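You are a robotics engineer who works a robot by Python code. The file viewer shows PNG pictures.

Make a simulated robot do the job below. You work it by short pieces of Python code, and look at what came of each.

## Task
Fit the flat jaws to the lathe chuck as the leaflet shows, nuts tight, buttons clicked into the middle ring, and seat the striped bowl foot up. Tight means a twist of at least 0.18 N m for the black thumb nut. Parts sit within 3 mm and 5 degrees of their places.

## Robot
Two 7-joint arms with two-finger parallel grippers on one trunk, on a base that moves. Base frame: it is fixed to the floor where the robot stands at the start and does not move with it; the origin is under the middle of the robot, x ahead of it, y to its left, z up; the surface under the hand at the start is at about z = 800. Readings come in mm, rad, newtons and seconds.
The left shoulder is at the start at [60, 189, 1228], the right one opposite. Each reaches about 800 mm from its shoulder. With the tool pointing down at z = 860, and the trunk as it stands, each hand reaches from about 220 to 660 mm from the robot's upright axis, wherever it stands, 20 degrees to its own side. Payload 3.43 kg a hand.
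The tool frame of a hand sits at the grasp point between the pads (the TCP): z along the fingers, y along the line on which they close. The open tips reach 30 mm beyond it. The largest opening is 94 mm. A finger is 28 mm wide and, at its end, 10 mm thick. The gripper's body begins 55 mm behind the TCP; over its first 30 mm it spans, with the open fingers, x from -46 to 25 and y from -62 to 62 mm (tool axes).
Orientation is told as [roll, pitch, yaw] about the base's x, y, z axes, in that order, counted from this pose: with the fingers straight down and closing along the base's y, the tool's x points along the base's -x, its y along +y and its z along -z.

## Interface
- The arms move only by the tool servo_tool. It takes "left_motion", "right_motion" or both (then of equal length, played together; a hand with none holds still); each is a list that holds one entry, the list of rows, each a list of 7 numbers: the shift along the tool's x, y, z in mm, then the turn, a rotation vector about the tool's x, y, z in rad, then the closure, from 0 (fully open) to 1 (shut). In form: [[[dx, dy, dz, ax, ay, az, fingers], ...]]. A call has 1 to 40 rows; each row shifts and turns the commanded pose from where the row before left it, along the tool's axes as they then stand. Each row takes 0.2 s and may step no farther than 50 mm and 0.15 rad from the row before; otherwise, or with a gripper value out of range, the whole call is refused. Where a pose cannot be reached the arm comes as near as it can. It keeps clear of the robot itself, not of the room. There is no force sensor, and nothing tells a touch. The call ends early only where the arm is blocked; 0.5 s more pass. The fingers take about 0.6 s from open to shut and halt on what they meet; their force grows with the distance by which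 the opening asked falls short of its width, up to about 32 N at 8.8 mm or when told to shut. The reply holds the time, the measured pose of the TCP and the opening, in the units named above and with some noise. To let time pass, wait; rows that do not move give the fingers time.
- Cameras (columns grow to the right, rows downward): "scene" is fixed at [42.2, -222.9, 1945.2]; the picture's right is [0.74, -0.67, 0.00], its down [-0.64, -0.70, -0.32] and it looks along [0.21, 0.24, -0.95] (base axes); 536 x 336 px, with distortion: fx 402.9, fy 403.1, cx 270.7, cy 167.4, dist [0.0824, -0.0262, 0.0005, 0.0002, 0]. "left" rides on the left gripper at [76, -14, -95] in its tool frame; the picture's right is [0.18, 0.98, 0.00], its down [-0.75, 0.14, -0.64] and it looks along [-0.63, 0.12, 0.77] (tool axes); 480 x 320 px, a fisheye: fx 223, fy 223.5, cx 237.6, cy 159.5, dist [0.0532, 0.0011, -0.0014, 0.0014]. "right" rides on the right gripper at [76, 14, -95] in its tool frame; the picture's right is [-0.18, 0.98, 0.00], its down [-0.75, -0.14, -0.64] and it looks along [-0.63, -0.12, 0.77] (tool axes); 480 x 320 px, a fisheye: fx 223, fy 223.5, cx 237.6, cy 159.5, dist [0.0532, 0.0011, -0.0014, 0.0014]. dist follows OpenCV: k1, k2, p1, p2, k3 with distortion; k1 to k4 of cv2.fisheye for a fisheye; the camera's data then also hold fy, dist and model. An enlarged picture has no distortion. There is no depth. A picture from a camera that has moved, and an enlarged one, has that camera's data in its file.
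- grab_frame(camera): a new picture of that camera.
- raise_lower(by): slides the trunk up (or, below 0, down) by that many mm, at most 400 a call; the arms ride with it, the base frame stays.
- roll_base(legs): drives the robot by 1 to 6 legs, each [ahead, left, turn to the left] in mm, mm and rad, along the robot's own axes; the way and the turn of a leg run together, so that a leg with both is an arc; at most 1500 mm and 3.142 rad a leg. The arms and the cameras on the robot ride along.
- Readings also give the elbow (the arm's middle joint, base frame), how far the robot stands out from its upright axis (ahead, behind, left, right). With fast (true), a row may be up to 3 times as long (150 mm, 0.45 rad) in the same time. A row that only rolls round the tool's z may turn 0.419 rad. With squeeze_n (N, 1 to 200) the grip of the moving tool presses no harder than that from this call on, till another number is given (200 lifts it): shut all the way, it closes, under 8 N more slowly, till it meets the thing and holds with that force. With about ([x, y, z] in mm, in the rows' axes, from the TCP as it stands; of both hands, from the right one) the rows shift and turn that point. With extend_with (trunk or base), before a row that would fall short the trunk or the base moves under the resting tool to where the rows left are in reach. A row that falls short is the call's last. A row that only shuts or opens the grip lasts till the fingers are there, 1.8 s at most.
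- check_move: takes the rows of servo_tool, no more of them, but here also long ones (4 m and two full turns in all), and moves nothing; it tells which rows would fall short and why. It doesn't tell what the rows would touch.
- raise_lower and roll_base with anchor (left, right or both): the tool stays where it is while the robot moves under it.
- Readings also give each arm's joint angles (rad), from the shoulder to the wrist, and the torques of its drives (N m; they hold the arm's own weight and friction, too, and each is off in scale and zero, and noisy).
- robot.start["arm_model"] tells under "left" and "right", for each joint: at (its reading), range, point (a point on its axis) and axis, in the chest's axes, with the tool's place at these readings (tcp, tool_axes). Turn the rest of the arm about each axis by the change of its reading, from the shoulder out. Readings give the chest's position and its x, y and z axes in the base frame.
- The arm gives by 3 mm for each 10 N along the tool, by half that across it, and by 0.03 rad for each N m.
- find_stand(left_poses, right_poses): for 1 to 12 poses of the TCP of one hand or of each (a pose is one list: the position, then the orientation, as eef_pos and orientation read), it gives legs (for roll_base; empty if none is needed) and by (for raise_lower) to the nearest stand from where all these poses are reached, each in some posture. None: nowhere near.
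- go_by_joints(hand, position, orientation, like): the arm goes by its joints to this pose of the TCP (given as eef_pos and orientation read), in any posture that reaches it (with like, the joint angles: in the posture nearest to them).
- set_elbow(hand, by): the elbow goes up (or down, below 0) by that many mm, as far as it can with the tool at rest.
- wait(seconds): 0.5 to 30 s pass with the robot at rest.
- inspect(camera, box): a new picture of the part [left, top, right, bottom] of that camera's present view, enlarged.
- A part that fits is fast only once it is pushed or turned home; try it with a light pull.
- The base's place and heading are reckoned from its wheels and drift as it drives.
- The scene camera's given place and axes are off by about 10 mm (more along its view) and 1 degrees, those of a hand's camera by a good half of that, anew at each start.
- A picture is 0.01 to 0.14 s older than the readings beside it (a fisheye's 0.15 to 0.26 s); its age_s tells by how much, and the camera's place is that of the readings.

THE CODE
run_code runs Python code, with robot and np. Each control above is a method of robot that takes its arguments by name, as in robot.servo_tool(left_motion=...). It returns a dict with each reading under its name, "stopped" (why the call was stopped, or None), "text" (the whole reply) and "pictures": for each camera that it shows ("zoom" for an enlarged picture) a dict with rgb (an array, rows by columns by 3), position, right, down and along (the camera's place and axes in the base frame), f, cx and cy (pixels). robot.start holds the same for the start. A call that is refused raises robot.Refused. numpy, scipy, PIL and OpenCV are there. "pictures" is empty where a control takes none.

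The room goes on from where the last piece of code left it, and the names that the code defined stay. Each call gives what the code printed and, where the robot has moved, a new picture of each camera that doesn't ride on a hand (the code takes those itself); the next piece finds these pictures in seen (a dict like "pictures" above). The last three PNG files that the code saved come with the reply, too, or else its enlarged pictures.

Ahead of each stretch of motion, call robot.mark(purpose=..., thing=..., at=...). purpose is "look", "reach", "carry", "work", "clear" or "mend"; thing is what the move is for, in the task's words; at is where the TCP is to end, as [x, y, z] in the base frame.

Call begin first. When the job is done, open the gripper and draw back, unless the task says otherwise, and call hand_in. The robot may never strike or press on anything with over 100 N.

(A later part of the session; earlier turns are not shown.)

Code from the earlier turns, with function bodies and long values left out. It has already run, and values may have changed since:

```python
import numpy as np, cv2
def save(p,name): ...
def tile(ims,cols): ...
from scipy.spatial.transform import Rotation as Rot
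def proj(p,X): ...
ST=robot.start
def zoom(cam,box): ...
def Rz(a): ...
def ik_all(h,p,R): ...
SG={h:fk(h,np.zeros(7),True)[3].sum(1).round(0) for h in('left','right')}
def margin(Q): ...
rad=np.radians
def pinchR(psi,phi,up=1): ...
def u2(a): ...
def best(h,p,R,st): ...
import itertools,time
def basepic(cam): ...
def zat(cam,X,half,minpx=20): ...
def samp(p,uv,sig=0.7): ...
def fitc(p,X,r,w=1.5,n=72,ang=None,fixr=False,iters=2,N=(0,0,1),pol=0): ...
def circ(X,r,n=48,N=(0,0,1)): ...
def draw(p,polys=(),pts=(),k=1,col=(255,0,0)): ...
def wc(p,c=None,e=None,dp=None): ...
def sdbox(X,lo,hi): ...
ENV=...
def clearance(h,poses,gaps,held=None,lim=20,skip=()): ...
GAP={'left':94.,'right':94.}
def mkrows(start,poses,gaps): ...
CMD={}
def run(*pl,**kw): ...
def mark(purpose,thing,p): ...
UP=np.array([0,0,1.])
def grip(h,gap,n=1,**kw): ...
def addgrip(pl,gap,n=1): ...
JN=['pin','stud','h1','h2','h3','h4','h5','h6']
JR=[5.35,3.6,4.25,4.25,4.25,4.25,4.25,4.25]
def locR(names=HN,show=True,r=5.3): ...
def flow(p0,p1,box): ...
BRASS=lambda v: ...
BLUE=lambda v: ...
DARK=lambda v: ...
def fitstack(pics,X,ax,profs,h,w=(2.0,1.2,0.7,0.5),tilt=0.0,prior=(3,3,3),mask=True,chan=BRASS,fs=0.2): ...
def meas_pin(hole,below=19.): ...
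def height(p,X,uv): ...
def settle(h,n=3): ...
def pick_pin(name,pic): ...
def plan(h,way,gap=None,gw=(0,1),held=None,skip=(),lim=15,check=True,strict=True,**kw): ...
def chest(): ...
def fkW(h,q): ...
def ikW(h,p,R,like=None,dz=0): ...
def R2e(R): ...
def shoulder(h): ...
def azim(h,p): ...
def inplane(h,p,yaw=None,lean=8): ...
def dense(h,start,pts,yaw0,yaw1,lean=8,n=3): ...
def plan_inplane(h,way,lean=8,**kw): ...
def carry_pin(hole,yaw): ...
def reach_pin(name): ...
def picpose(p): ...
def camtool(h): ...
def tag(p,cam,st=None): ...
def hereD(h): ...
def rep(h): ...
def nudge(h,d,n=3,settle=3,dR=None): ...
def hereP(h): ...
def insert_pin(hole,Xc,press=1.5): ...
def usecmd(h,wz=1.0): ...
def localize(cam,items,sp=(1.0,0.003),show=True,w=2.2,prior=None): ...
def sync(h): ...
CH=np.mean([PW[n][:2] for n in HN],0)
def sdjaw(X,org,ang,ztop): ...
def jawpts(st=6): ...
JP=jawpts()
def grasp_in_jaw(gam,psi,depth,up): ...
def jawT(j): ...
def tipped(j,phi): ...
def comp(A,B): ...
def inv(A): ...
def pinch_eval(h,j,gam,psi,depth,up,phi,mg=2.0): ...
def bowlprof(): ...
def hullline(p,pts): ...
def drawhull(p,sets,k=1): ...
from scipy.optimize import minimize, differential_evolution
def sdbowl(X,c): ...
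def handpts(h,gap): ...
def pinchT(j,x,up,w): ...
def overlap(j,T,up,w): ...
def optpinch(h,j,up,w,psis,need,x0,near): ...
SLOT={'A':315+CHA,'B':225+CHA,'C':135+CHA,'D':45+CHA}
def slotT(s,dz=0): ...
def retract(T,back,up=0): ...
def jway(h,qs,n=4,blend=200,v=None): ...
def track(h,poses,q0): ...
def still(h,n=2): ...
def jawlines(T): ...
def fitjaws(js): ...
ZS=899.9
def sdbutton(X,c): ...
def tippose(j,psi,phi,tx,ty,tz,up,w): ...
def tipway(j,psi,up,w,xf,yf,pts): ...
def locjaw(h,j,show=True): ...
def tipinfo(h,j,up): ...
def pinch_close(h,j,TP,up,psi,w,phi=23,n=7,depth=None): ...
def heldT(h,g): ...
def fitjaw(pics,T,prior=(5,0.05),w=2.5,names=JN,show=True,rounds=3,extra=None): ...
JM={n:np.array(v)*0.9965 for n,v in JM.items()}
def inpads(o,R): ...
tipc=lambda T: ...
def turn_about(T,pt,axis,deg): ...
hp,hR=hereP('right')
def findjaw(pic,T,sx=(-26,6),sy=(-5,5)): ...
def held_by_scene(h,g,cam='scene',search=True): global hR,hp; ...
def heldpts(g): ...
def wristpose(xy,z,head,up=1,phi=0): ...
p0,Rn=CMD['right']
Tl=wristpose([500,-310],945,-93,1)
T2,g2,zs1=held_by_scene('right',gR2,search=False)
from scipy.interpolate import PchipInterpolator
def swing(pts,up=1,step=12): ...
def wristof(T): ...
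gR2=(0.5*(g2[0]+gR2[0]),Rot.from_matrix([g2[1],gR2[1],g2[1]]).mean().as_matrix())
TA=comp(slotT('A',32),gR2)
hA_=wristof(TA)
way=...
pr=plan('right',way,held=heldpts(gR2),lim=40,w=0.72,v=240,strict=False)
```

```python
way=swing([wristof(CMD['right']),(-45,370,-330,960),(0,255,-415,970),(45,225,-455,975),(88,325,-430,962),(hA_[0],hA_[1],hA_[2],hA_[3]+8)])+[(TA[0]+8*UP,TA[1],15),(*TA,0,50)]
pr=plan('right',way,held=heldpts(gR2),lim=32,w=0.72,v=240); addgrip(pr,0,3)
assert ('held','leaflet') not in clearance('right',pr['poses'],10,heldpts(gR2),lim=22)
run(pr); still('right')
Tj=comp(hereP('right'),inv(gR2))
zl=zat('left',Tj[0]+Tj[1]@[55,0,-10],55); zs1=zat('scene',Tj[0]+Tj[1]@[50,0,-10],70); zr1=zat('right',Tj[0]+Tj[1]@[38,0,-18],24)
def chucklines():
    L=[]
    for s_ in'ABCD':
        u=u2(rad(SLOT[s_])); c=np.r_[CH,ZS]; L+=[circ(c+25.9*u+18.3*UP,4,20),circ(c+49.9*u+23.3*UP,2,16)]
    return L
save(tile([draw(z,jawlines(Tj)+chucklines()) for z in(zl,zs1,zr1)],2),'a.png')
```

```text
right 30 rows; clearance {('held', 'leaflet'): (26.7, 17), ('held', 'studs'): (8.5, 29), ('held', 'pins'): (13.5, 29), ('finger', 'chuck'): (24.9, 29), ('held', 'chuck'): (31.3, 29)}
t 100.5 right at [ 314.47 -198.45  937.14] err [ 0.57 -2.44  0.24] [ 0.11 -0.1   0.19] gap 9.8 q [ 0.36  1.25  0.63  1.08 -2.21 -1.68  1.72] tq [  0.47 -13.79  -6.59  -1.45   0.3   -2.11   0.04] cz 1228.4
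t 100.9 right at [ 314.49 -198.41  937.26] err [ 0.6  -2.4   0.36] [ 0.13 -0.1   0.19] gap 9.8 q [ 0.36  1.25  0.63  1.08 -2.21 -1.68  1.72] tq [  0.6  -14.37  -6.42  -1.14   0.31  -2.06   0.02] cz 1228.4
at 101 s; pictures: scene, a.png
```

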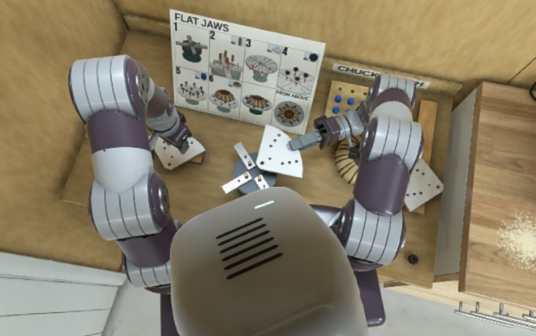

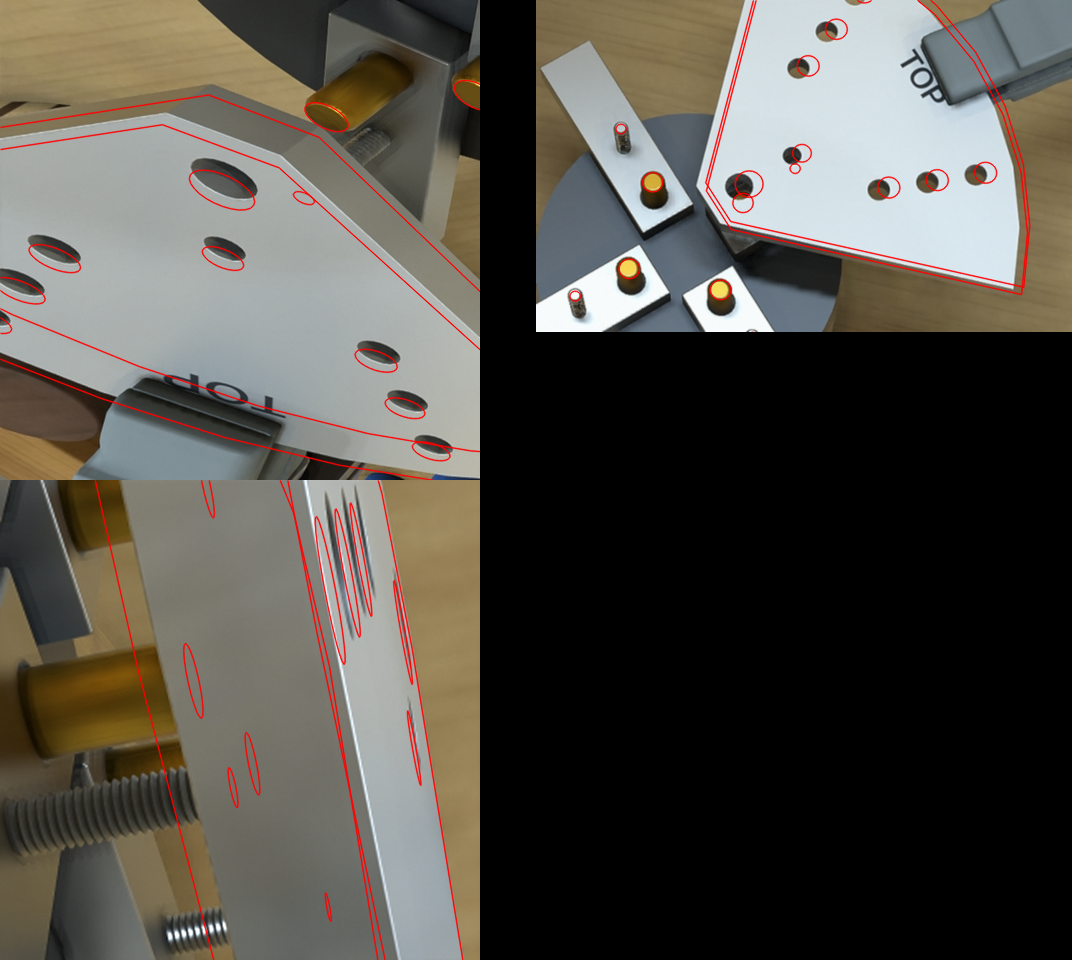

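```python
def studtop(s_): return np.r_[CH,ZS+23.2]+49.9*u2(rad(SLOT[s_]))
def pintop(s_): return np.r_[CH,ZS+18.3]+25.9*u2(rad(SLOT[s_]))
def register(p,feats,w=1.5,show=True,apply_to=()):
    "shift the picture so that the known circles fall where they are seen"
    ds=[];ws=[];names=[]
    for n,X,r0,wt in feats:
        uv=proj(wc(p),X)[0]
        if not(10<uv[0]<p['rgb'].shape[1]-10 and 10<uv[1]<p['rgb'].shape[0]-10): continue
        Xf,rr,rms,inl=fitc(p,X,r0,min(w,r0*0.45),iters=3)
        if inl>0.55 and abs(rr-r0)<0.35: ds.append(proj(wc(p),Xf)[0]-uv); ws.append(wt); names.append((n,(Xf-X)[:2].round(2).tolist(),round(float(rr),2)))
    if not ds: print('no features'); return None
    d=np.average(ds,0,ws); p['cx']+=d[0]; p['cy']+=d[1]
    for q in apply_to: q['cx']+=d[0]*q['f']/p['f']; q['cy']+=d[1]*q['f']/p['f']
    if show: print(p['cam'],'shift px',d,names)
    return d
def chuckfeats(studs='ABCD',pins='ABCD'): return [('t'+s_,studtop(s_),2.05,4) for s_ in studs]+[('p'+s_,pintop(s_),4.05,1) for s_ in pins]
def jawerr(T,s_):
    o,R=slotT(s_); loc=lambda X:R.T@(X-o)
    e=Rot.from_matrix(R.T@T[1]).as_euler('ZYX',degrees=True)
    print('pin hole',loc(T[0]+T[1]@[25.9,0,-10])-[25.9,0,-10],'stud hole',loc(T[0]+T[1]@[49.85,0,-10])-[49.85,0,-10],'yaw,pitch,roll',e); return e
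zs2=zat('scene',np.r_[CH,920],48); zl2=zat('left',np.r_[CH,920]+[-3,3,0],36)
register(zs2,chuckfeats('BCD','BCD'),apply_to=[zs1]); register(zl2,chuckfeats('BCD','ABCD'),apply_to=[zl])
T=findjaw(zs1,Tj,(-6,6),(-6,6)); T=fitjaw([zs1],T,prior=(2,0.01)); T=fitjaw([zs1,zl],T,prior=(2,0.02)); jawerr(T,'A')
save(tile([draw(z,jawlines(T)+chucklines()) for z in(zl,zs1,zl2,zs2)],2),'a.png')
```

```text
scene shift px [ 0.08 -1.93] [('tB', [0.49, 0.12], 1.97), ('tC', [0.49, 0.13], 1.96), ('pB', [0.47, 0.05], 4.03), ('pC', [0.78, 0.29], 3.99), ('pD', [0.59, -0.14], 4.09)]
left shift px [-2.19 -1.05] [('pA', [0.17, -0.19], 3.76), ('pB', [-0.49, 0.04], 3.71), ('pC', [-0.22, -0.07], 3.73), ('pD', [-0.27, -0.55], 3.75)]
coarse 160.4 (np.float64(-3.0), np.float64(1.0))
jaw fit n=7 maxres px 0.09 sd [0.46 0.1  1.31 0.4  0.36 0.12]
jaw fit n=14 maxres px 0.53 sd [0.04 0.06 0.04 0.08 0.07 0.05]
pin hole [-1.95 -0.98 32.49] stud hole [-1.95 -0.88 32.54] yaw,pitch,roll [ 0.22 -0.11  0.06]
at 101 s; pictures: a.png
```

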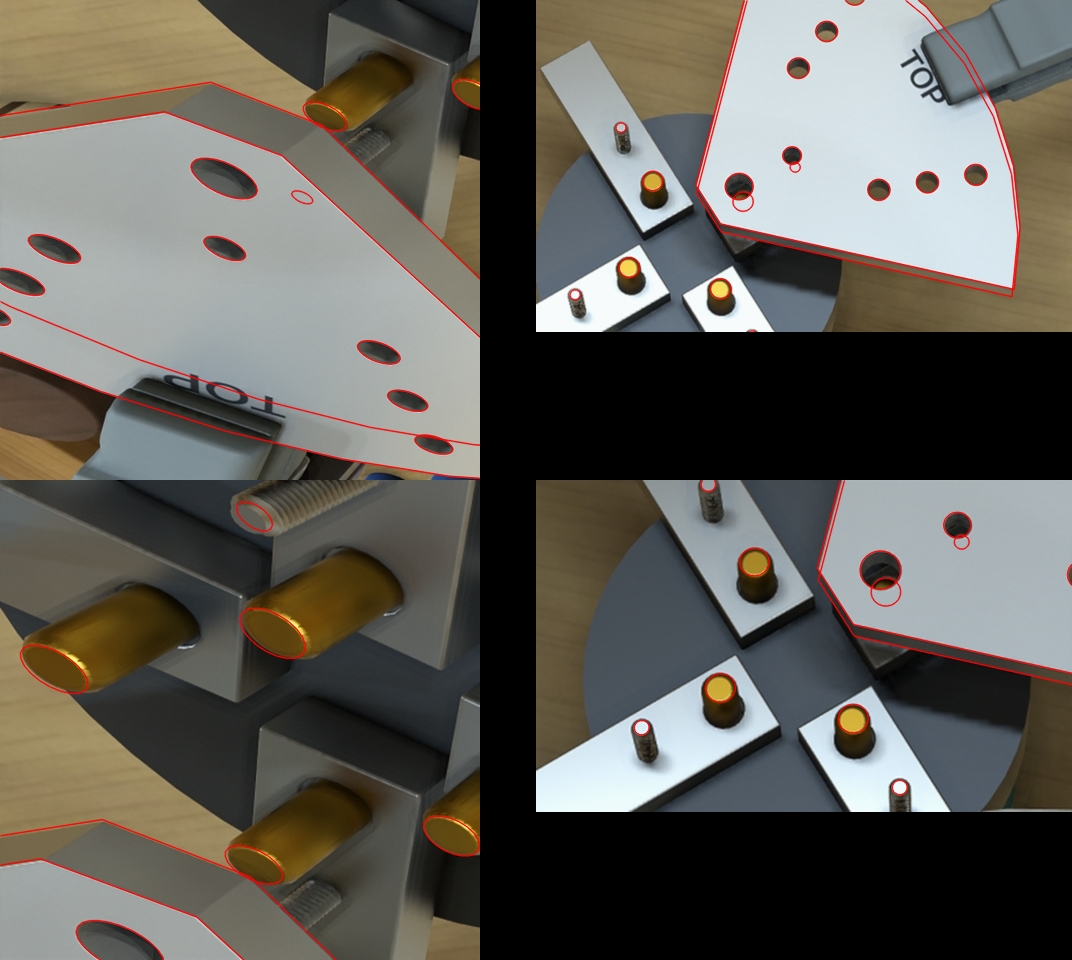

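```python
def jaw_move(h,T,s_,dz,n=3,settle=2,gain=1.0,rot=True):
    "move the hand so that the jaw goes from T to the slot raised by dz"
    To=slotT(s_,dz); c=np.array([40.,0,-10]); a=T[0]+T[1]@c; b=To[0]+To[1]@c; d=b-a; d[:2]*=gain
    rv=Rot.from_matrix(To[1]@T[1].T).as_rotvec()*(1 if rot else 0); p,R=CMD[h]; hp_=hereP(h)[0]
    poses=[]
    for i in range(n):
        u=(i+1)/n; ul=min(1,(i+1)/max(1,n-1)); D=Rot.from_rotvec(rv*ul).as_matrix(); poses.append((p+np.r_[d[:2]*ul,d[2]*u]+(D-np.eye(3))@(hp_-a),D@R))
    pl=dict(h=h,rows=mkrows((p,R),poses,GAP[h]),end=poses[-1],gap=GAP[h]); addgrip(pl,GAP[h],settle); run(pl)
    return To if rot else (T[0]+d,T[1])
def jaw_measure(T,s_,obs='left',studs='ABCD',pins='ABCD',scene=True,prior=(2,0.01)):
    pics=[];ims=[]
    if scene:
        zs1=zat('scene',T[0]+T[1]@[50,0,-10],70); zs2=zat('scene',np.r_[CH,920],48); register(zs2,chuckfeats(studs.replace(s_,''),pins.replace(s_,'')),apply_to=[zs1]); pics.append(zs1)
    if obs:
        zl=zat(obs,T[0]+T[1]@[55,0,-10],55); zl2=zat(obs,np.r_[CH,920],36); register(zl2,chuckfeats(studs.replace(s_,''),pins.replace(s_,'')),apply_to=[zl]); pics.append(zl)
    T=fitjaw(pics,T,prior=prior); jawerr(T,s_)
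    save(tile([draw(z,jawlines(T)+chucklines()) for z in pics]+([zs2] if scene else [])+([zl2] if obs else []),2),'a.png'); return T
T=jaw_move('right',T,'A',25.5); T=jaw_measure(T,'A')
```

```text
t 102.0 right at [ 315.81 -198.68  929.38] err [ 0.18 -1.66 -0.31] [-0.02  0.08  0.03] gap 9.8 q [ 0.36  1.29  0.62  1.05 -2.21 -1.68  1.72] tq [  0.56 -14.49  -6.33  -1.29   0.3   -2.05   0.01] cz 1228.4
scene shift px [ 0.08 -1.94] [('tB', [0.49, 0.12], 1.97), ('tC', [0.5, 0.13], 1.97), ('pB', [0.48, 0.05], 4.05), ('pC', [0.77, 0.28], 4.0), ('pD', [0.59, -0.15], 4.08)]
left shift px [-5.78  0.75] [('tC', [0.08, -1.26], 1.99), ('pB', [-0.42, 0.14], 3.7), ('pC', [-0.18, 0.09], 3.72)]
jaw fit n=14 maxres px 0.69 sd [0.04 0.06 0.05 0.08 0.09 0.06]
pin hole [-0.35  0.36 24.45] stud hole [-0.35  0.31 24.35] yaw,pitch,roll [-0.14  0.25 -0.28]
at 102 s; pictures: scene, a.png
```

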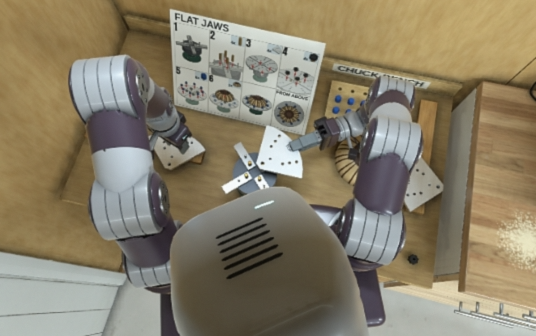

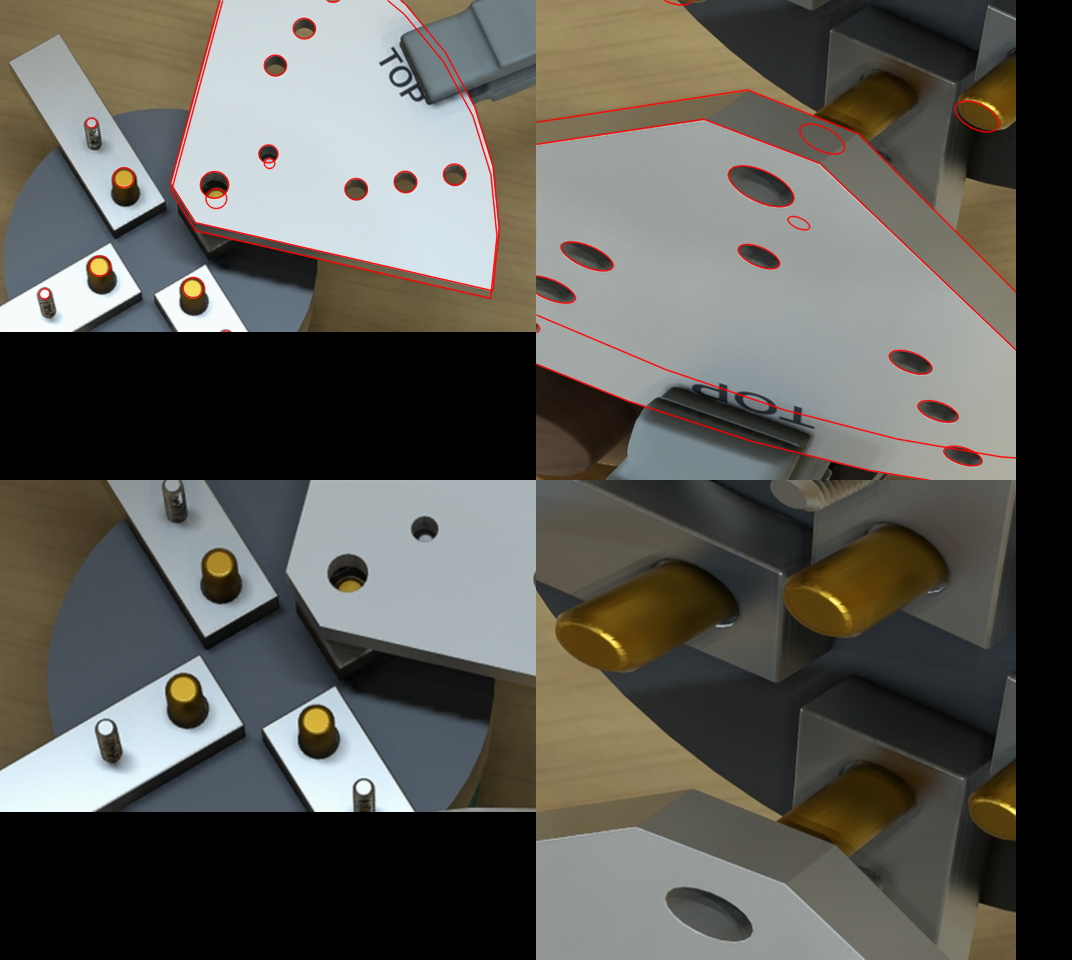

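```python
T=jaw_move('right',T,'A',14,n=4,rot=False); T=jaw_measure(T,'A',prior=(2,0.02))
```

```text
t 103.3 right at [ 315.81 -199.87  918.65] err [ 0.18 -2.38 -0.65] [0.05 0.12 0.08] gap 9.8 q [ 0.37  1.33  0.6   1.02 -2.21 -1.69  1.73] tq [  0.55 -14.6   -6.02  -0.95   0.27  -2.02   0.01] cz 1228.4
scene shift px [ 0.07 -1.95] [('tB', [0.49, 0.12], 1.97), ('tC', [0.5, 0.13], 1.97), ('pB', [0.47, 0.02], 4.04), ('pC', [0.78, 0.33], 4.0), ('pD', [0.61, -0.12], 4.08)]
left shift px [-6.18  1.22] [('tC', [0.08, -1.31], 1.98), ('pC', [-0.16, 0.07], 3.72), ('pD', [-0.16, -0.44], 3.71)]
jaw fit n=12 maxres px 0.97 sd [0.04 0.06 0.07 0.11 0.12 0.07]
pin hole [ 0.49 -0.41 13.74] stud hole [ 0.49 -0.51 13.69] yaw,pitch,roll [-0.24  0.11 -0.4 ]
at 103 s; pictures: scene, a.png
```

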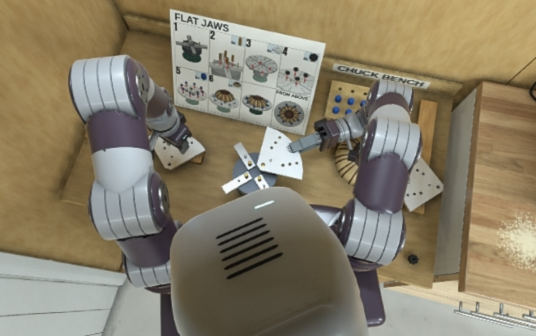

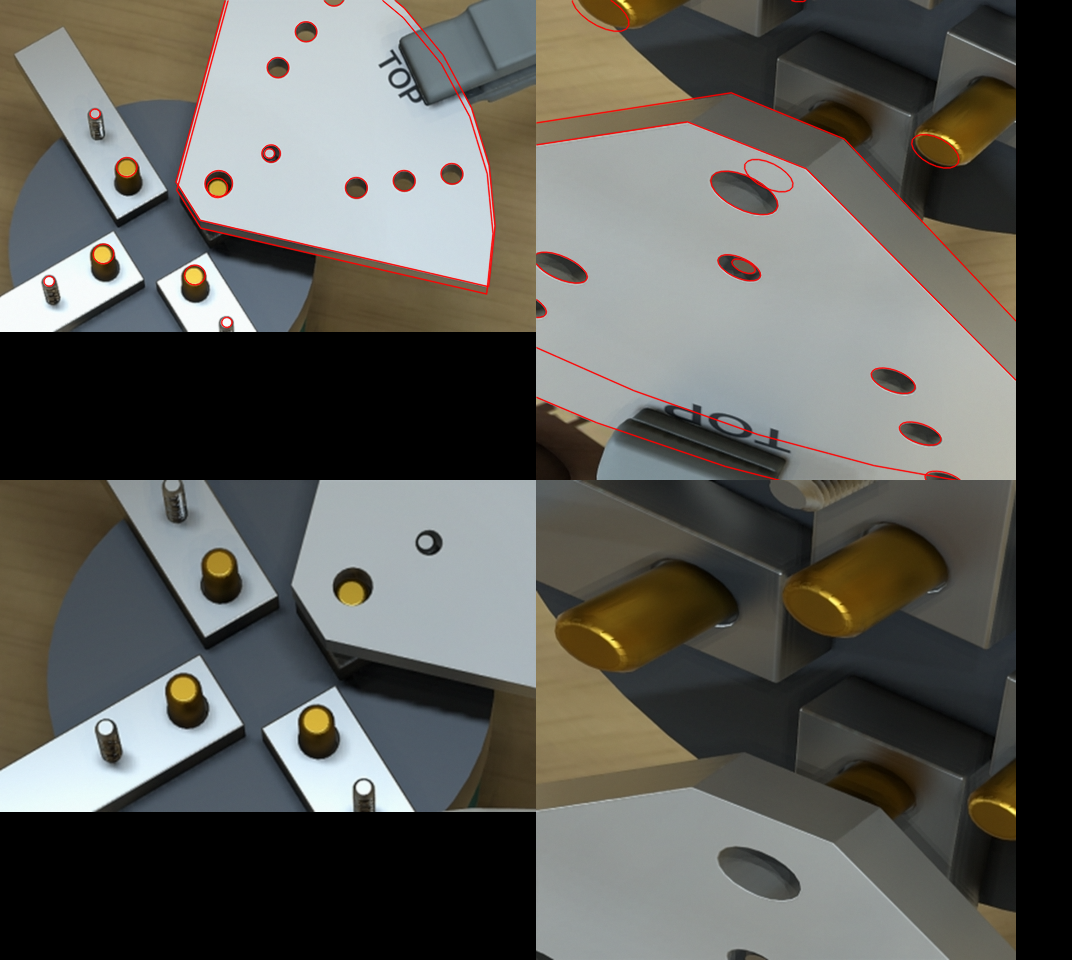

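```python
T=jaw_move('right',T,'A',-0.6,n=4,settle=1,rot=False,gain=0.6)
mark('clear','flat jaw',CMD['right'][0]-35*CMD['right'][1][:,2]); grip('right',26,1)
T=jaw_measure(slotT('A'),'A',prior=(2,0.02))
```

```text
t 104.6 right at [ 314.83 -199.02  905.18] err [-0.79 -1.93  0.19] [0.22 0.16 0.05] gap 9.8 q [ 0.36  1.4   0.58  0.97 -2.21 -1.69  1.73] tq [  0.96 -13.68  -6.31  -1.66   0.28  -1.61   0.01] cz 1228.5
t 105.1 right at [ 315.13 -198.84  904.78] err [-0.49 -1.75 -0.22] [0.21 0.14 0.01] gap 25.8 q [ 0.36  1.4   0.58  0.97 -2.21 -1.69  1.73] tq [  0.52 -12.79  -6.05  -1.7    0.21  -1.25   0.02] cz 1228.5
scene shift px [ 0.08 -1.93] [('tB', [0.49, 0.12], 1.97), ('tC', [0.49, 0.13], 1.96), ('pB', [0.47, 0.03], 4.03), ('pC', [0.77, 0.28], 4.01), ('pD', [0.61, -0.13], 4.07)]
left shift px [-5.7   1.81] [('tC', [0.13, -1.19], 1.99), ('pC', [-0.07, 0.16], 3.73)]
jaw fit n=12 maxres px 0.78 sd [0.04 0.06 0.07 0.12 0.12 0.07]
pin hole [-0.31 -0.42 -0.7 ] stud hole [-0.31 -0.55 -0.81] yaw,pitch,roll [-0.31  0.28 -0.1 ]
at 105 s; pictures: scene, a.png
```

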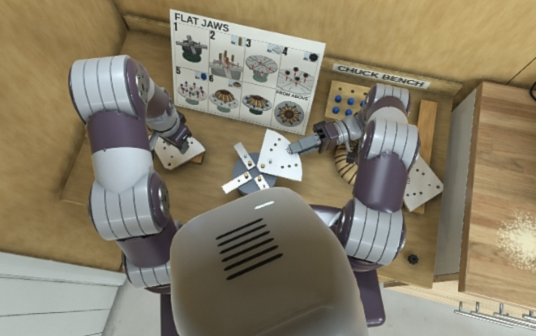

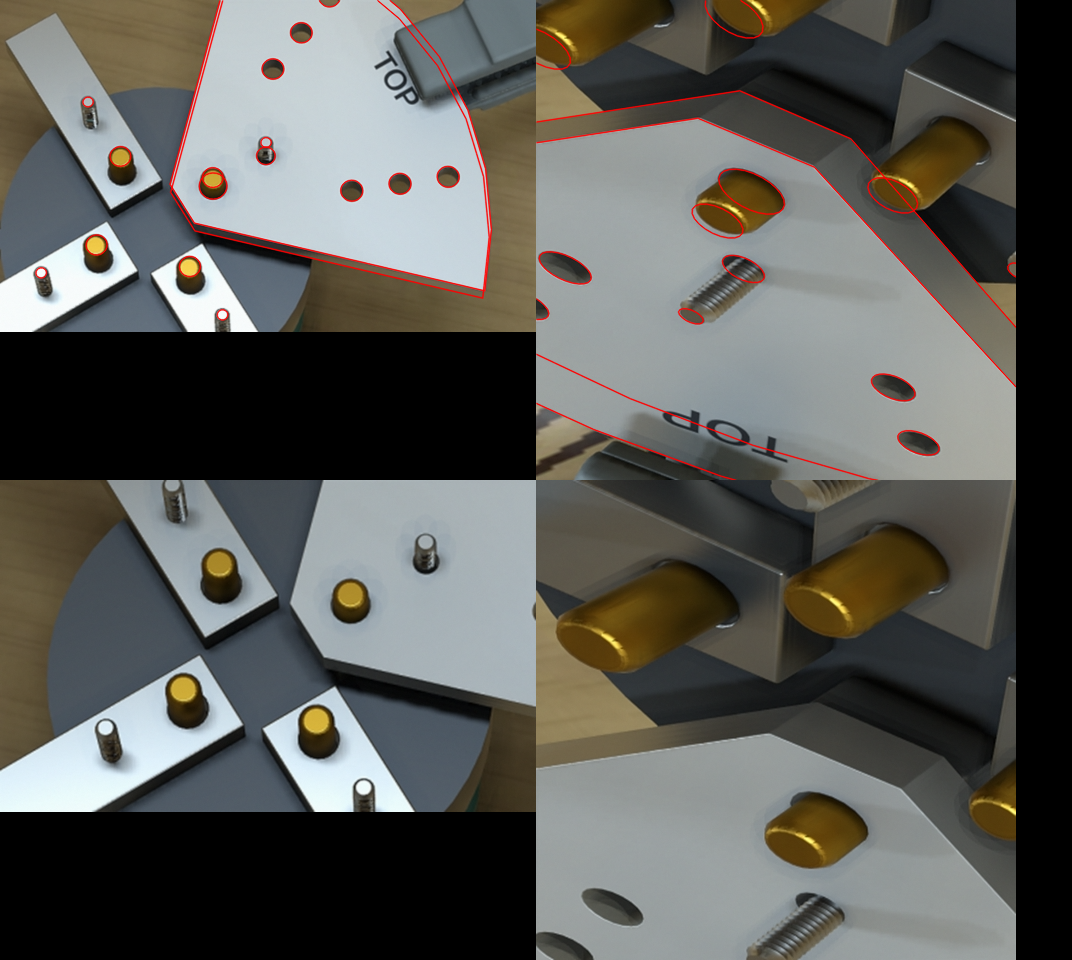

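```python
ENV['jawA']=lambda X:sdjaw(X,CH,SLOT['A'],ZS+10)
def optpinch(h,j,up,w,psis,need,x0,near,phimax=26,kphi=0.3):
    HP=handpts(h,w); lowf=HP['finger'][up*HP['finger'][:,1]<0]; rest=np.concatenate([HP['body'],HP['cam'],HP['wrist']]); rest=rest[up*rest[:,1]<25]
    o,Rj=jawT(j); a=np.linspace(-.76,.76,200); rim=np.c_[129.6*np.cos(a),129.6*np.sin(a),np.full(200,-10.)]@Rj.T+o
    def cons(x):
        p,R=pinchT(j,x,up,w); Xf=lowf@R.T+p; Xr=rest@R.T+p; Y=(rim-p)@R
        dpl=sdbox(Y*[1,up,1],[-14,-w/2-9,-30],[14,-w/2,30]).min()
        return np.array([ENV['table'](Xf).min()-need[0],dpl-need[1],ENV['batt'+j[0]](Xf).min()-need[2],ENV['table'](Xr).min()-6]+[ENV[n](np.r_[Xf,Xr]).min()-(need[4] if n in('leaflet','wall') else need[3]) for n in near])
    def obj(x): ov=overlap(j,pinchT(j,x,up,w),up,w); return -ov[1]-0.3*min(ov)+0.05*x[2]**2+kphi*x[1]
    s=minimize(obj,x0,constraints=dict(type='ineq',fun=cons),bounds=[psis,(14,phimax),(-8,8),(100,125),(-50,50),(5,25)],method='SLSQP',options=dict(maxiter=80,eps=0.02))
    x=s.x; ov=overlap(j,pinchT(j,x,up,w),up,w); gam=np.degrees(np.arctan2(x[4]+ov[1]*np.sin(rad(x[0])),x[3]+ov[1]*np.cos(rad(x[0]))))
    print(j,up,w,'x',x.round(1),'gam %.1f'%gam,'overlap',np.round(ov,1),'cons',cons(x).round(1)); return x
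for psi in(14,22,30,36):
    for up in(1,-1):
        optpinch('right','R1',up,66,(psi,psi+.01),(2.2,1.3,2,3.5,15),[psi,22,0,108,20,10],['bowl','nut3'])
for psi in(-15,-25,-35):
    for up in(1,-1): optpinch('left','L1',up,60,(psi,psi+.01),(2.2,1.3,2,4,20),[psi,19,0,108,-5,10],['leaflet','wall','L2'])
for psi in(25,35,45):
    for up in(1,-1): optpinch('left','L2',up,60,(psi,psi+.01),(2.2,1.3,2,4,20),[psi,19,0,108,5,10],['leaflet','wall','L1'])
```

```text
R1 1 66 x [ 14.   24.8   0.2 107.7  24.2   9.9] gam 12.9 overlap [21.2 21.7 20.7] cons [ 0.  -0.  -0.  18.8  0.   7.3]
R1 -1 66 x [ 14.   26.    8.  114.1  40.6  12.2] gam 19.1 overlap [11.5 11.   9.1] cons [ 0.9 -0.   7.3 20.7 -0.  -0.1]
R1 1 66 x [ 22.   22.3   0.8 109.6  16.9  10.3] gam 10.9 overlap [23.3 21.4 18.1] cons [ 0.  -0.   0.  16.1  0.   3.7]
R1 -1 66 x [ 22.   26.    3.5 109.2  33.4  10.4] gam 17.7 overlap [16.4 18.1 18.4] cons [ 0.   0.6  0.  19.9  0.   0.4]
R1 1 66 x [ 30.   22.9  -0.  111.4  20.2  10.1] gam 13.2 overlap [23.  19.8 15. ] cons [-0.  -0.   0.  16.7  5.  -0. ]
R1 -1 66 x [ 30.   25.2   2.  111.2  24.8  10.2] gam 15.0 overlap [14.8 19.  21.7] cons [ 0.  -0.   0.  19.1  0.   0.1]
R1 1 66 x [ 36.   25.    0.5 113.5  23.7   9.9] gam 14.9 overlap [21.8 17.6 11.7] cons [ 0.  -0.   1.  18.9 10.7 -0. ]
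R1 -1 66 x [ 36.   25.    0.5 113.6  23.7   9.9] gam 14.9 overlap [11.7 17.6 21.8] cons [ 0.  -0.   1.  18.9  4.7 -0. ]
L1 1 60 x [-15.   14.   -0.  107.8   6.4  11. ] gam 0.1 overlap [19.5 24.  26.9] cons [ 0.   1.5 -0.   6.9  0.  43.8 62.6]
L1 -1 60 x [-15.   14.   -0.4 107.8   1.   11.1] gam -2.3 overlap [26.2 23.9 20. ] cons [ 0.   1.6  0.   6.9 14.9  0.  72.1]
L1 1 60 x [-25.   14.   -0.  110.   22.9  11. ] gam 5.9 overlap [12.7 22.3 29.4] cons [-0.   0.9  0.   6.9  0.  40.9 45.4]
L1 -1 60 x [-25.   14.   -2.9 109.8  24.4  11.7] gam 6.6 overlap [29.5 22.2 12.5] cons [ 0.   0.8  0.   6.8  0.   0.  79.9]
L1 1 60 x [-35.  14.  -8. 100.  50.   5.] gam 13.1 overlap [17.  34.9 47.9] cons [ -7.8   4.4  -6.5  -1.1 -13.5  14.8  23.1]
L1 -1 60 x [-35.   26.   -8.  110.7  43.5   8.5] gam 13.7 overlap [33.4 21.3  4.7] cons [-2.8 -2.3 -0.5 17.  -0.  -5.3 78.1]
L2 1 60 x [ 25.   21.    1.8 111.6   3.7  10.2] gam 5.6 overlap [25.3 21.5 15.9] cons [ -0.5   0.1   0.9  14.1 -23.4 119.2  64.3]
L2 -1 60 x [ 25.   26.    8.  109.9  50.   12.9] gam 24.5 overlap [10.3 11.1 10.5] cons [ 1.5 -0.2 -0.  21.3 -6.9 63.  31.6]
L2 1 60 x [ 35.   14.    7.9 110.8   9.8  24.9] gam 9.1 overlap [23.9 18.2 10.6] cons [ 12.2  -1.3  -0.6  16.8 -24.   79.6  46.9]
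L2 -1 60 x [ 35.   26.    7.6 110.6  -4.3  23.7] gam 2.8 overlap [ 9.2 17.9 24.6] cons [ 12.4   0.   -0.   32.2  -0.  106.5  49.2]
L2 1 60 x [ 45.   26.    8.  112.4  50.   16.6] gam 25.2 overlap [11.6  7.8  2.5] cons [  5.3  -1.2  -1.6  25.1 -13.9  26.5  16.6]
L2 -1 60 x [ 45.   21.7   2.1 114.7  22.8  10.7] gam 15.4 overlap [ 8.7 17.3 23.8] cons [-0.  -0.  -0.  15.3  0.  49.6 37.9]
at 105 s; pictures: none, as the robot has not moved
```

```python
def score(h,p,R,stand,dz,ret=False):
    a,s,hd=stand; M=Rz(-rad(hd)); pc=M@(p-np.array([a,s,1228+dz])); Rc=M@R
    Q=ik_all(h,pc,Rc)
    if not len(Q): return (-1,None) if ret else -1
    m=margin(Q); Wp=pc-205*Rc[:,2]
    b=Q[:,1:4].sum(1); az=Q[:,0]*SG[h][0]; fd=np.stack([np.sin(b)*np.cos(az),np.sin(b)*np.sin(az),np.cos(b)],1)
    for t in(0,90,180):
        X=Wp-t*fd; m=np.minimum(m,(sdbox(X,[-130,-260,-205],[150,260,-90])-55)/100)
    m=np.minimum(m,(sdbox(Wp[None],[-250,-170,-900],[-70,170,0])[0]-60)/100)
    rr=np.hypot(Wp[0]-58,abs(Wp[1])-189 if Wp[1]*(1 if h=='left' else -1)>0 else 400); m=np.minimum(m,(rr-70)/150)
    k=m.argmax(); return (m[k],Q[k]) if ret else m[k]
BET=np.radians(np.arange(80,230,4.0)); DZ=[-80,0,80,160]
def placeT(s_,gam,psi,up,depth=20): return comp(slotT(s_,10),grasp_in_jaw(gam,psi,depth,up))
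KP={'B22':('right',placeT('B',11,22,1)),'B30':('right',placeT('B',13,30,1)),
 'R1_22':('right',pinchT('R1',[22,22.3,.8,109.6,16.9,10.3],1,66)),'R1_30':('right',pinchT('R1',[30,22.9,0,111.4,20.2,10.1],1,66)),
 'L1_15':('left',pinchT('L1',[-15,18,0,108,1,11],1,60)),'L1_25':('left',pinchT('L1',[-25,17,0,110,23,11],1,60)),'C15':('left',placeT('C',0,-15,1)),'C25':('left',placeT('C',6,-25,1)),
 'L2_45':('left',pinchT('L2',[45,21.7,2,114.7,22.8,10.7],-1,60)),'D45':('left',placeT('D',15,45,-1))}
stands=list(itertools.product([-190,-150,-110,-70,-30,10,50],[-200,-140,-80,-20,40,100,150],[-45,-30,-15,0,15,30]))
RES={(n,st):best(h,*T_,st)[0] for n,(h,T_) in KP.items() for st in stands}
print('now',{n:np.round(best(h,*T_,(-60,-198,19.5)),2).tolist() for n,(h,T_) in KP.items()})
for combo in [('L1_15',),('L1_25',),('L1_15','C15'),('L1_25','C25'),('L2_45','D45'),('L2_45','D45','B22'),('L2_45','D45','B30'),('L2_45','D45','L1_25'),('L2_45','D45','L1_15'),('L1_25','C25','B30'),('L1_25','B30'),('R1_30','B30'),('C25','D45','L2_45'),('C15',)]:
    top=sorted(stands,key=lambda s:-min(RES[n,s] for n in combo))[:4]
    print(combo,[(s,[round(float(RES[n,s]),2) for n in combo]) for s in top])
```

```text
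now {'B22': [-0.2, 0.0], 'B30': [-0.05, 0.0], 'R1_22': [0.66, 80.0], 'R1_30': [0.46, 80.0], 'L1_15': [-1, -80], 'L1_25': [-1, -80], 'C15': [0.71, 0.0], 'C25': [0.64, 0.0], 'L2_45': [-1, -80], 'D45': [0.28, -80.0]}
('L1_15',) [((50, -20, -45), [0.66]), ((50, -80, -45), [0.65]), ((50, -80, -30), [0.62]), ((10, -80, -45), [0.59])]
('L1_25',) [((50, -20, -45), [0.73]), ((50, 40, -45), [0.73]), ((50, -20, -30), [0.69]), ((50, -80, -30), [0.67])]
('L1_15', 'C15') [((-70, -80, -15), [0.2, 0.2]), ((-70, -140, -15), [0.15, 0.27]), ((50, -140, 15), [0.28, 0.14]), ((10, -140, 0), [0.29, 0.14])]
('L1_25', 'C25') [((-30, -140, 0), [0.29, 0.31]), ((-30, 150, -45), [0.28, 0.27]), ((-110, -80, -30), [0.28, 0.24]), ((-70, -140, -15), [0.26, 0.24])]
('L2_45', 'D45') [((10, 150, 15), [0.48, 0.49]), ((-30, 150, 15), [0.46, 0.48]), ((50, 150, 30), [0.46, 0.49]), ((-30, 150, 0), [0.46, 0.46])]
('L2_45', 'D45', 'B22') [((-70, 150, -15), [0.42, 0.46, 0.39]), ((-30, 150, -15), [0.44, 0.42, 0.36]), ((10, 150, -30), [0.39, 0.36, 0.38]), ((-70, 100, 0), [0.35, 0.46, 0.36])]
('L2_45', 'D45', 'B30') [((10, 150, -30), [0.39, 0.36, 0.32]), ((-150, 100, -15), [0.32, 0.46, 0.35]), ((-110, 100, 0), [0.31, 0.47, 0.41]), ((-70, 100, 0), [0.35, 0.46, 0.31])]
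('L2_45', 'D45', 'L1_25') [((10, 40, 15), [0.24, 0.44, 0.25]), ((-110, 150, -45), [0.24, 0.43, 0.25]), ((50, 40, 30), [0.24, 0.44, 0.25]), ((-150, 150, -45), [0.25, 0.44, 0.24])]
('L2_45', 'D45', 'L1_15') [((10, 150, -45), [0.23, 0.21, 0.18]), ((10, 100, -30), [0.2, 0.41, 0.17]), ((-70, 40, -15), [0.17, 0.48, 0.17]), ((-150, 100, -45), [0.16, 0.48, 0.19])]
('L1_25', 'C25', 'B30') [((-110, -80, -30), [0.28, 0.24, 0.48]), ((-70, -140, -15), [0.26, 0.24, 0.53]), ((-70, -80, -15), [0.3, 0.24, 0.63]), ((-30, -140, 0), [0.29, 0.31, 0.22])]
('L1_25', 'B30') [((50, -80, -45), [0.66, 0.7]), ((10, -80, -30), [0.62, 0.72]), ((50, -80, -30), [0.67, 0.61]), ((10, -80, -45), [0.62, 0.61])]
('R1_30', 'B30') [((10, -80, -30), [0.73, 0.72]), ((50, -80, -45), [0.78, 0.7]), ((-30, -80, -15), [0.73, 0.7]), ((-70, -80, 0), [0.73, 0.69])]
('C25', 'D45', 'L2_45') [((-70, 150, 15), [0.34, 0.52, 0.36]), ((-70, 100, 15), [0.31, 0.48, 0.32]), ((-150, 150, -15), [0.3, 0.49, 0.39]), ((-30, 150, 30), [0.34, 0.52, 0.3])]
('C15',) [((-70, -200, 15), [0.72]), ((-150, -140, -15), [0.69]), ((-30, -200, 30), [0.67]), ((-190, -140, -15), [0.66])]
at 105 s; pictures: none, as the robot has not moved
```

```python
xR1=[22,22.5,0.8,109.8,16.9,10.4]; WR1=66
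wa,wb=tipway('R1',22,1,WR1,109.8,16.9,[(135,18.5,25),(120,13.5,23.5)]); TP=pinchT('R1',xR1,1,WR1)
pre=tipway('R1',22,1,WR1,109.8,16.9,[(140,36,25)])[0]; hi=(pre[0]+45*UP,pre[1])
for T_ in(pre,wa,wb,TP): print(clearance('right',[T_],WR1,lim=10))
CMD['right']=(hereP('right')[0]*0.5+0.5*CMD['right'][0],CMD['right'][1])
Tb=retract(CMD['right'],32); w0=wristof(Tb); wh=wristof(hi); print(w0,wh)
def swing(pts,up=1,step=12):
    A_=np.array([list(p)+[0]*(5-len(p)) for p in pts],float); sg=np.sign(A_[-1,0]-A_[0,0]); f=PchipInterpolator(sg*A_[:,0],A_[:,1:]); hs=np.linspace(A_[0,0],A_[-1,0],int(abs(A_[-1,0]-A_[0,0])/step)+2)[1:-1]
    return [(*wristpose(f(sg*h_)[:2],f(sg*h_)[2],h_,up,f(sg*h_)[3]),200) for h_ in hs]
Tu=(Tb[0]+50*UP-6*Tb[1][:,2],Tb[1])
way=[(*Tb,12,70),(*Tu,25,120)]+swing([wristof(Tu),(85,375,-410,1010,10),(35,285,-420,1040,20),(-20,235,-370,1035,25),wh+[25]])+[(*hi,25),(*pre,0,70)]
pr=plan('right',way,gap=WR1,gw=(2,12),lim=25,w=0.72,strict=False)
print(track('right',pr['poses'],ST['right_joint angles'])[::3])
```

```text
{}
{('finger', 'R1'): (6.4, 0)}
{('finger', 'table'): (5.7, 0), ('finger', 'R1'): (2.0, 0), ('body', 'bowl'): (5.1, 0), ('body', 'nut3'): (9.1, 0)}
{('finger', 'table'): (2.3, 0), ('finger', 'battR'): (2.3, 0), ('finger', 'R1'): (1.5, 0), ('body', 'bowl'): (3.6, 0), ('body', 'nut3'): (7.5, 0), ('cam', 'bowl'): (9.3, 0)}
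[np.float64(125.86450821496827), np.float64(454.2288688110875), np.float64(-390.02771548140777), np.float64(904.106276370093)] [np.float64(-68.22219728050769), np.float64(214.8804721381175), np.float64(-307.8436536690356), np.float64(1010.3234484812738)]
right 33 rows; clearance {('finger', 'chuck'): (20.4, 0), ('finger', 'jawA'): (7.9, 0), ('wrist', 'bowl'): (20.0, 0), ('body', 'bowl'): (23.3, 1), ('finger', 'R1'): (13.0, 32), ('finger', 'bowl'): (20.2, 32), ('finger', 'nut3'): (20.2, 32)}
[[ 0.38  1.42  0.53  0.98 -2.22 -1.7   1.74]
 [ 0.43  1.42  0.3   1.21 -2.28 -1.71  1.73]
 [ 0.47  1.26  0.26  1.55 -2.02 -1.52  1.63]
 [ 0.51  1.11  0.34  1.75 -1.64 -1.39  1.5 ]
 [ 0.56  1.02  0.4   1.93 -1.24 -1.37  1.37]
 [ 0.61  1.02  0.38  2.09 -0.86 -1.45  1.29]
 [ 0.59  0.76  0.83  1.9  -0.45 -1.49  1.41]
 [ 0.47  0.61  1.11  1.78  0.05 -1.49  1.59]
 [ 0.31  0.53  1.26  1.7   0.57 -1.43  1.78]
 [ 0.11  0.54  1.35  1.61  1.12 -1.27  1.92]
 [ 0.03  0.65  1.38  1.46  1.34 -1.19  1.95]]
at 105 s; pictures: scene
```

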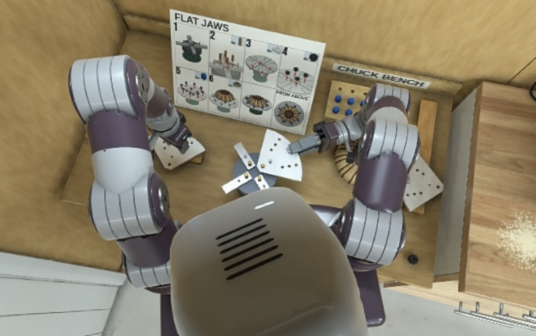

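```python
addgrip(pr,WR1,3); mark('reach','flat jaw',TP[0]); run(pr)
z=locjaw('right','R1'); t=tipinfo('right','R1',1)
zsA=zat('scene',slotT('A')[0]+slotT('A')[1]@[60,0,0],75)
save(tile([draw(z,jawlines(jawT('R1'))),draw(zsA,jawlines(slotT('A'))),basepic('right')],2),'a.png')
```

```text
t 112.4 right at [ 282.93 -481.13  879.04] err [-0.89 -0.75  0.36] [-0.23  0.16  0.33] gap 65.2 q [ 0.04  0.92  1.13  1.56  1.29 -1.22  2.07] tq [ 0.43 -9.58 -2.75  1.48  0.47 -0.95  0.  ] cz 1229.2
right loc n=7 [-0.76  1.33 -0.07] [-0.   -0.01 -0.09] maxres 0.6 r [5.28 3.51 4.29 4.24 4.23 4.24 4.23] true-cmd [-0.34  1.11  0.13]
tip in jaw axes [140.8   29.44  36.53] phi 24.8 roll -0.2 {}
at 112 s; pictures: scene, a.png
```

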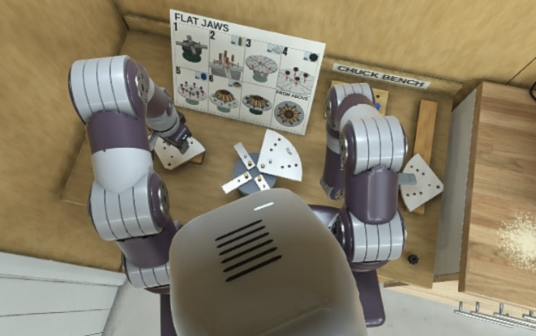

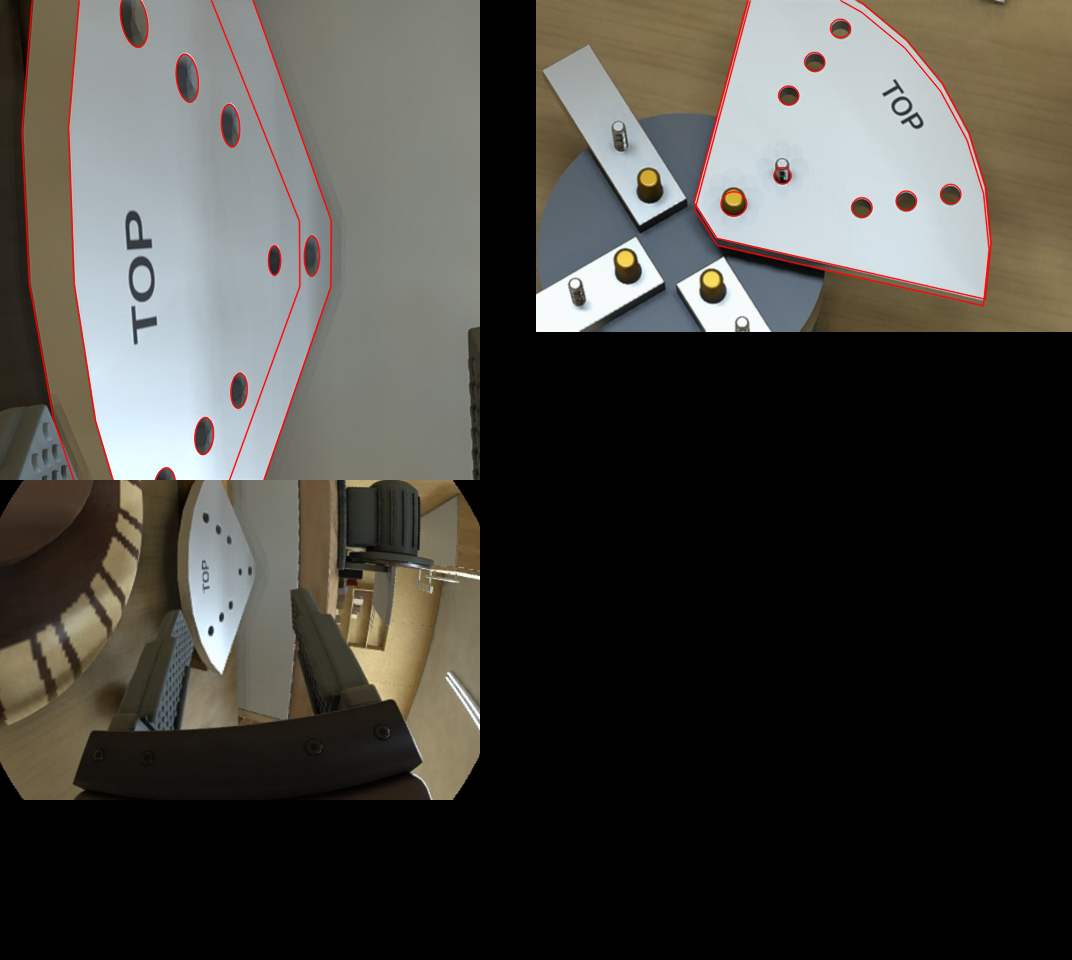

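```python
CMD['right']=hereD('right')
pr=plan('right',[(*wa,8,60),(*wb,5,45),(*TP,0,30)],lim=6); addgrip(pr,WR1,2); run(pr)
z=locjaw('right','R1'); t=tipinfo('right','R1',1)
save(tile([draw(z,jawlines(jawT('R1'))),zoom('right',[145,110,225,190]),basepic('right')],2),'a.png')
```

```text
right 6 rows; clearance {('finger', 'R1'): (1.5, 5), ('finger', 'table'): (2.3, 5), ('body', 'bowl'): (3.6, 5), ('finger', 'battR'): (2.3, 5)}
t 114.1 right at [ 296.39 -511.47  852.41] err [ 1.61 -2.39 -0.06] [ 0.21  0.08 -0.2 ] gap 65.2 q [ 0.21  1.05  1.11  1.42  1.17 -1.32  2.03] tq [ 0.56 -9.57 -2.83  0.9   0.45 -1.02  0.03] cz 1229.2
right loc n=7 [0.21 0.88 0.07] [ 0.05 -0.02 -0.06] maxres 0.4 r [5.26 3.49 4.28 4.25 4.25 4.26 4.21] true-cmd [ 1.57 -0.72  0.03]
tip in jaw axes [109.08  15.37  10.74] phi 22.7 roll 0.8 {('finger', 'table'): (2.3, 0), ('finger', 'battR'): (1.7, 0), ('finger', 'R1'): (1.4, 0), ('body', 'bowl'): (2.9, 0)}
at 114 s; pictures: scene, a.png
```

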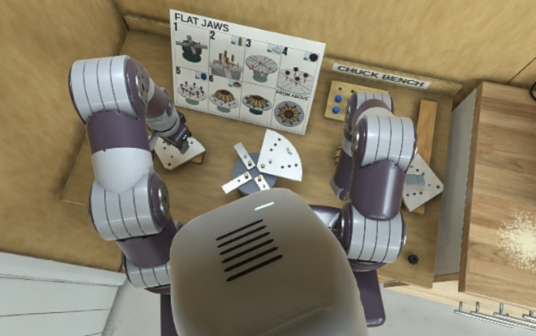

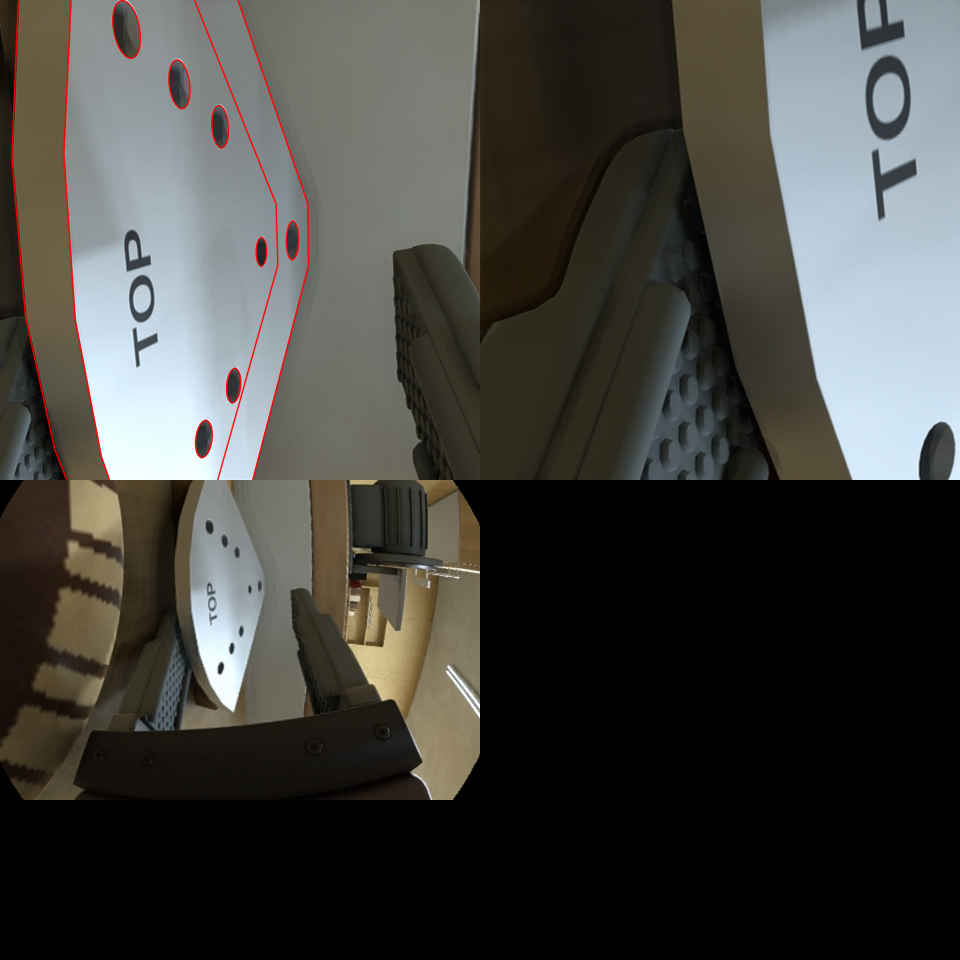

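```python
CMD['right']=hereD('right')
grip('right',0,1)
g0=grasp_in_jaw(10.5,22,21.5,1); Tj=comp(hereP('right'),inv(g0))
zs1=zat('scene',Tj[0]+Tj[1]@[70,0,0],80)
save(tile([draw(zs1,jawlines(Tj)),zoom('right',[195,95,275,175]),draw(basepic('right'),jawlines(Tj))],2),'a.png')
```

```text
t 114.9 right at [ 295.98 -511.99  853.42] err [-0.37 -2.19  0.92] [-0.64 -0.79 -0.2 ] gap 11.4 q [ 0.21  1.05  1.11  1.41  1.19 -1.33  2.03] tq [-0.52 -7.82 -2.53  0.94 -0.43  0.23 -0.41] cz 1229.3
at 115 s; pictures: scene, a.png
```

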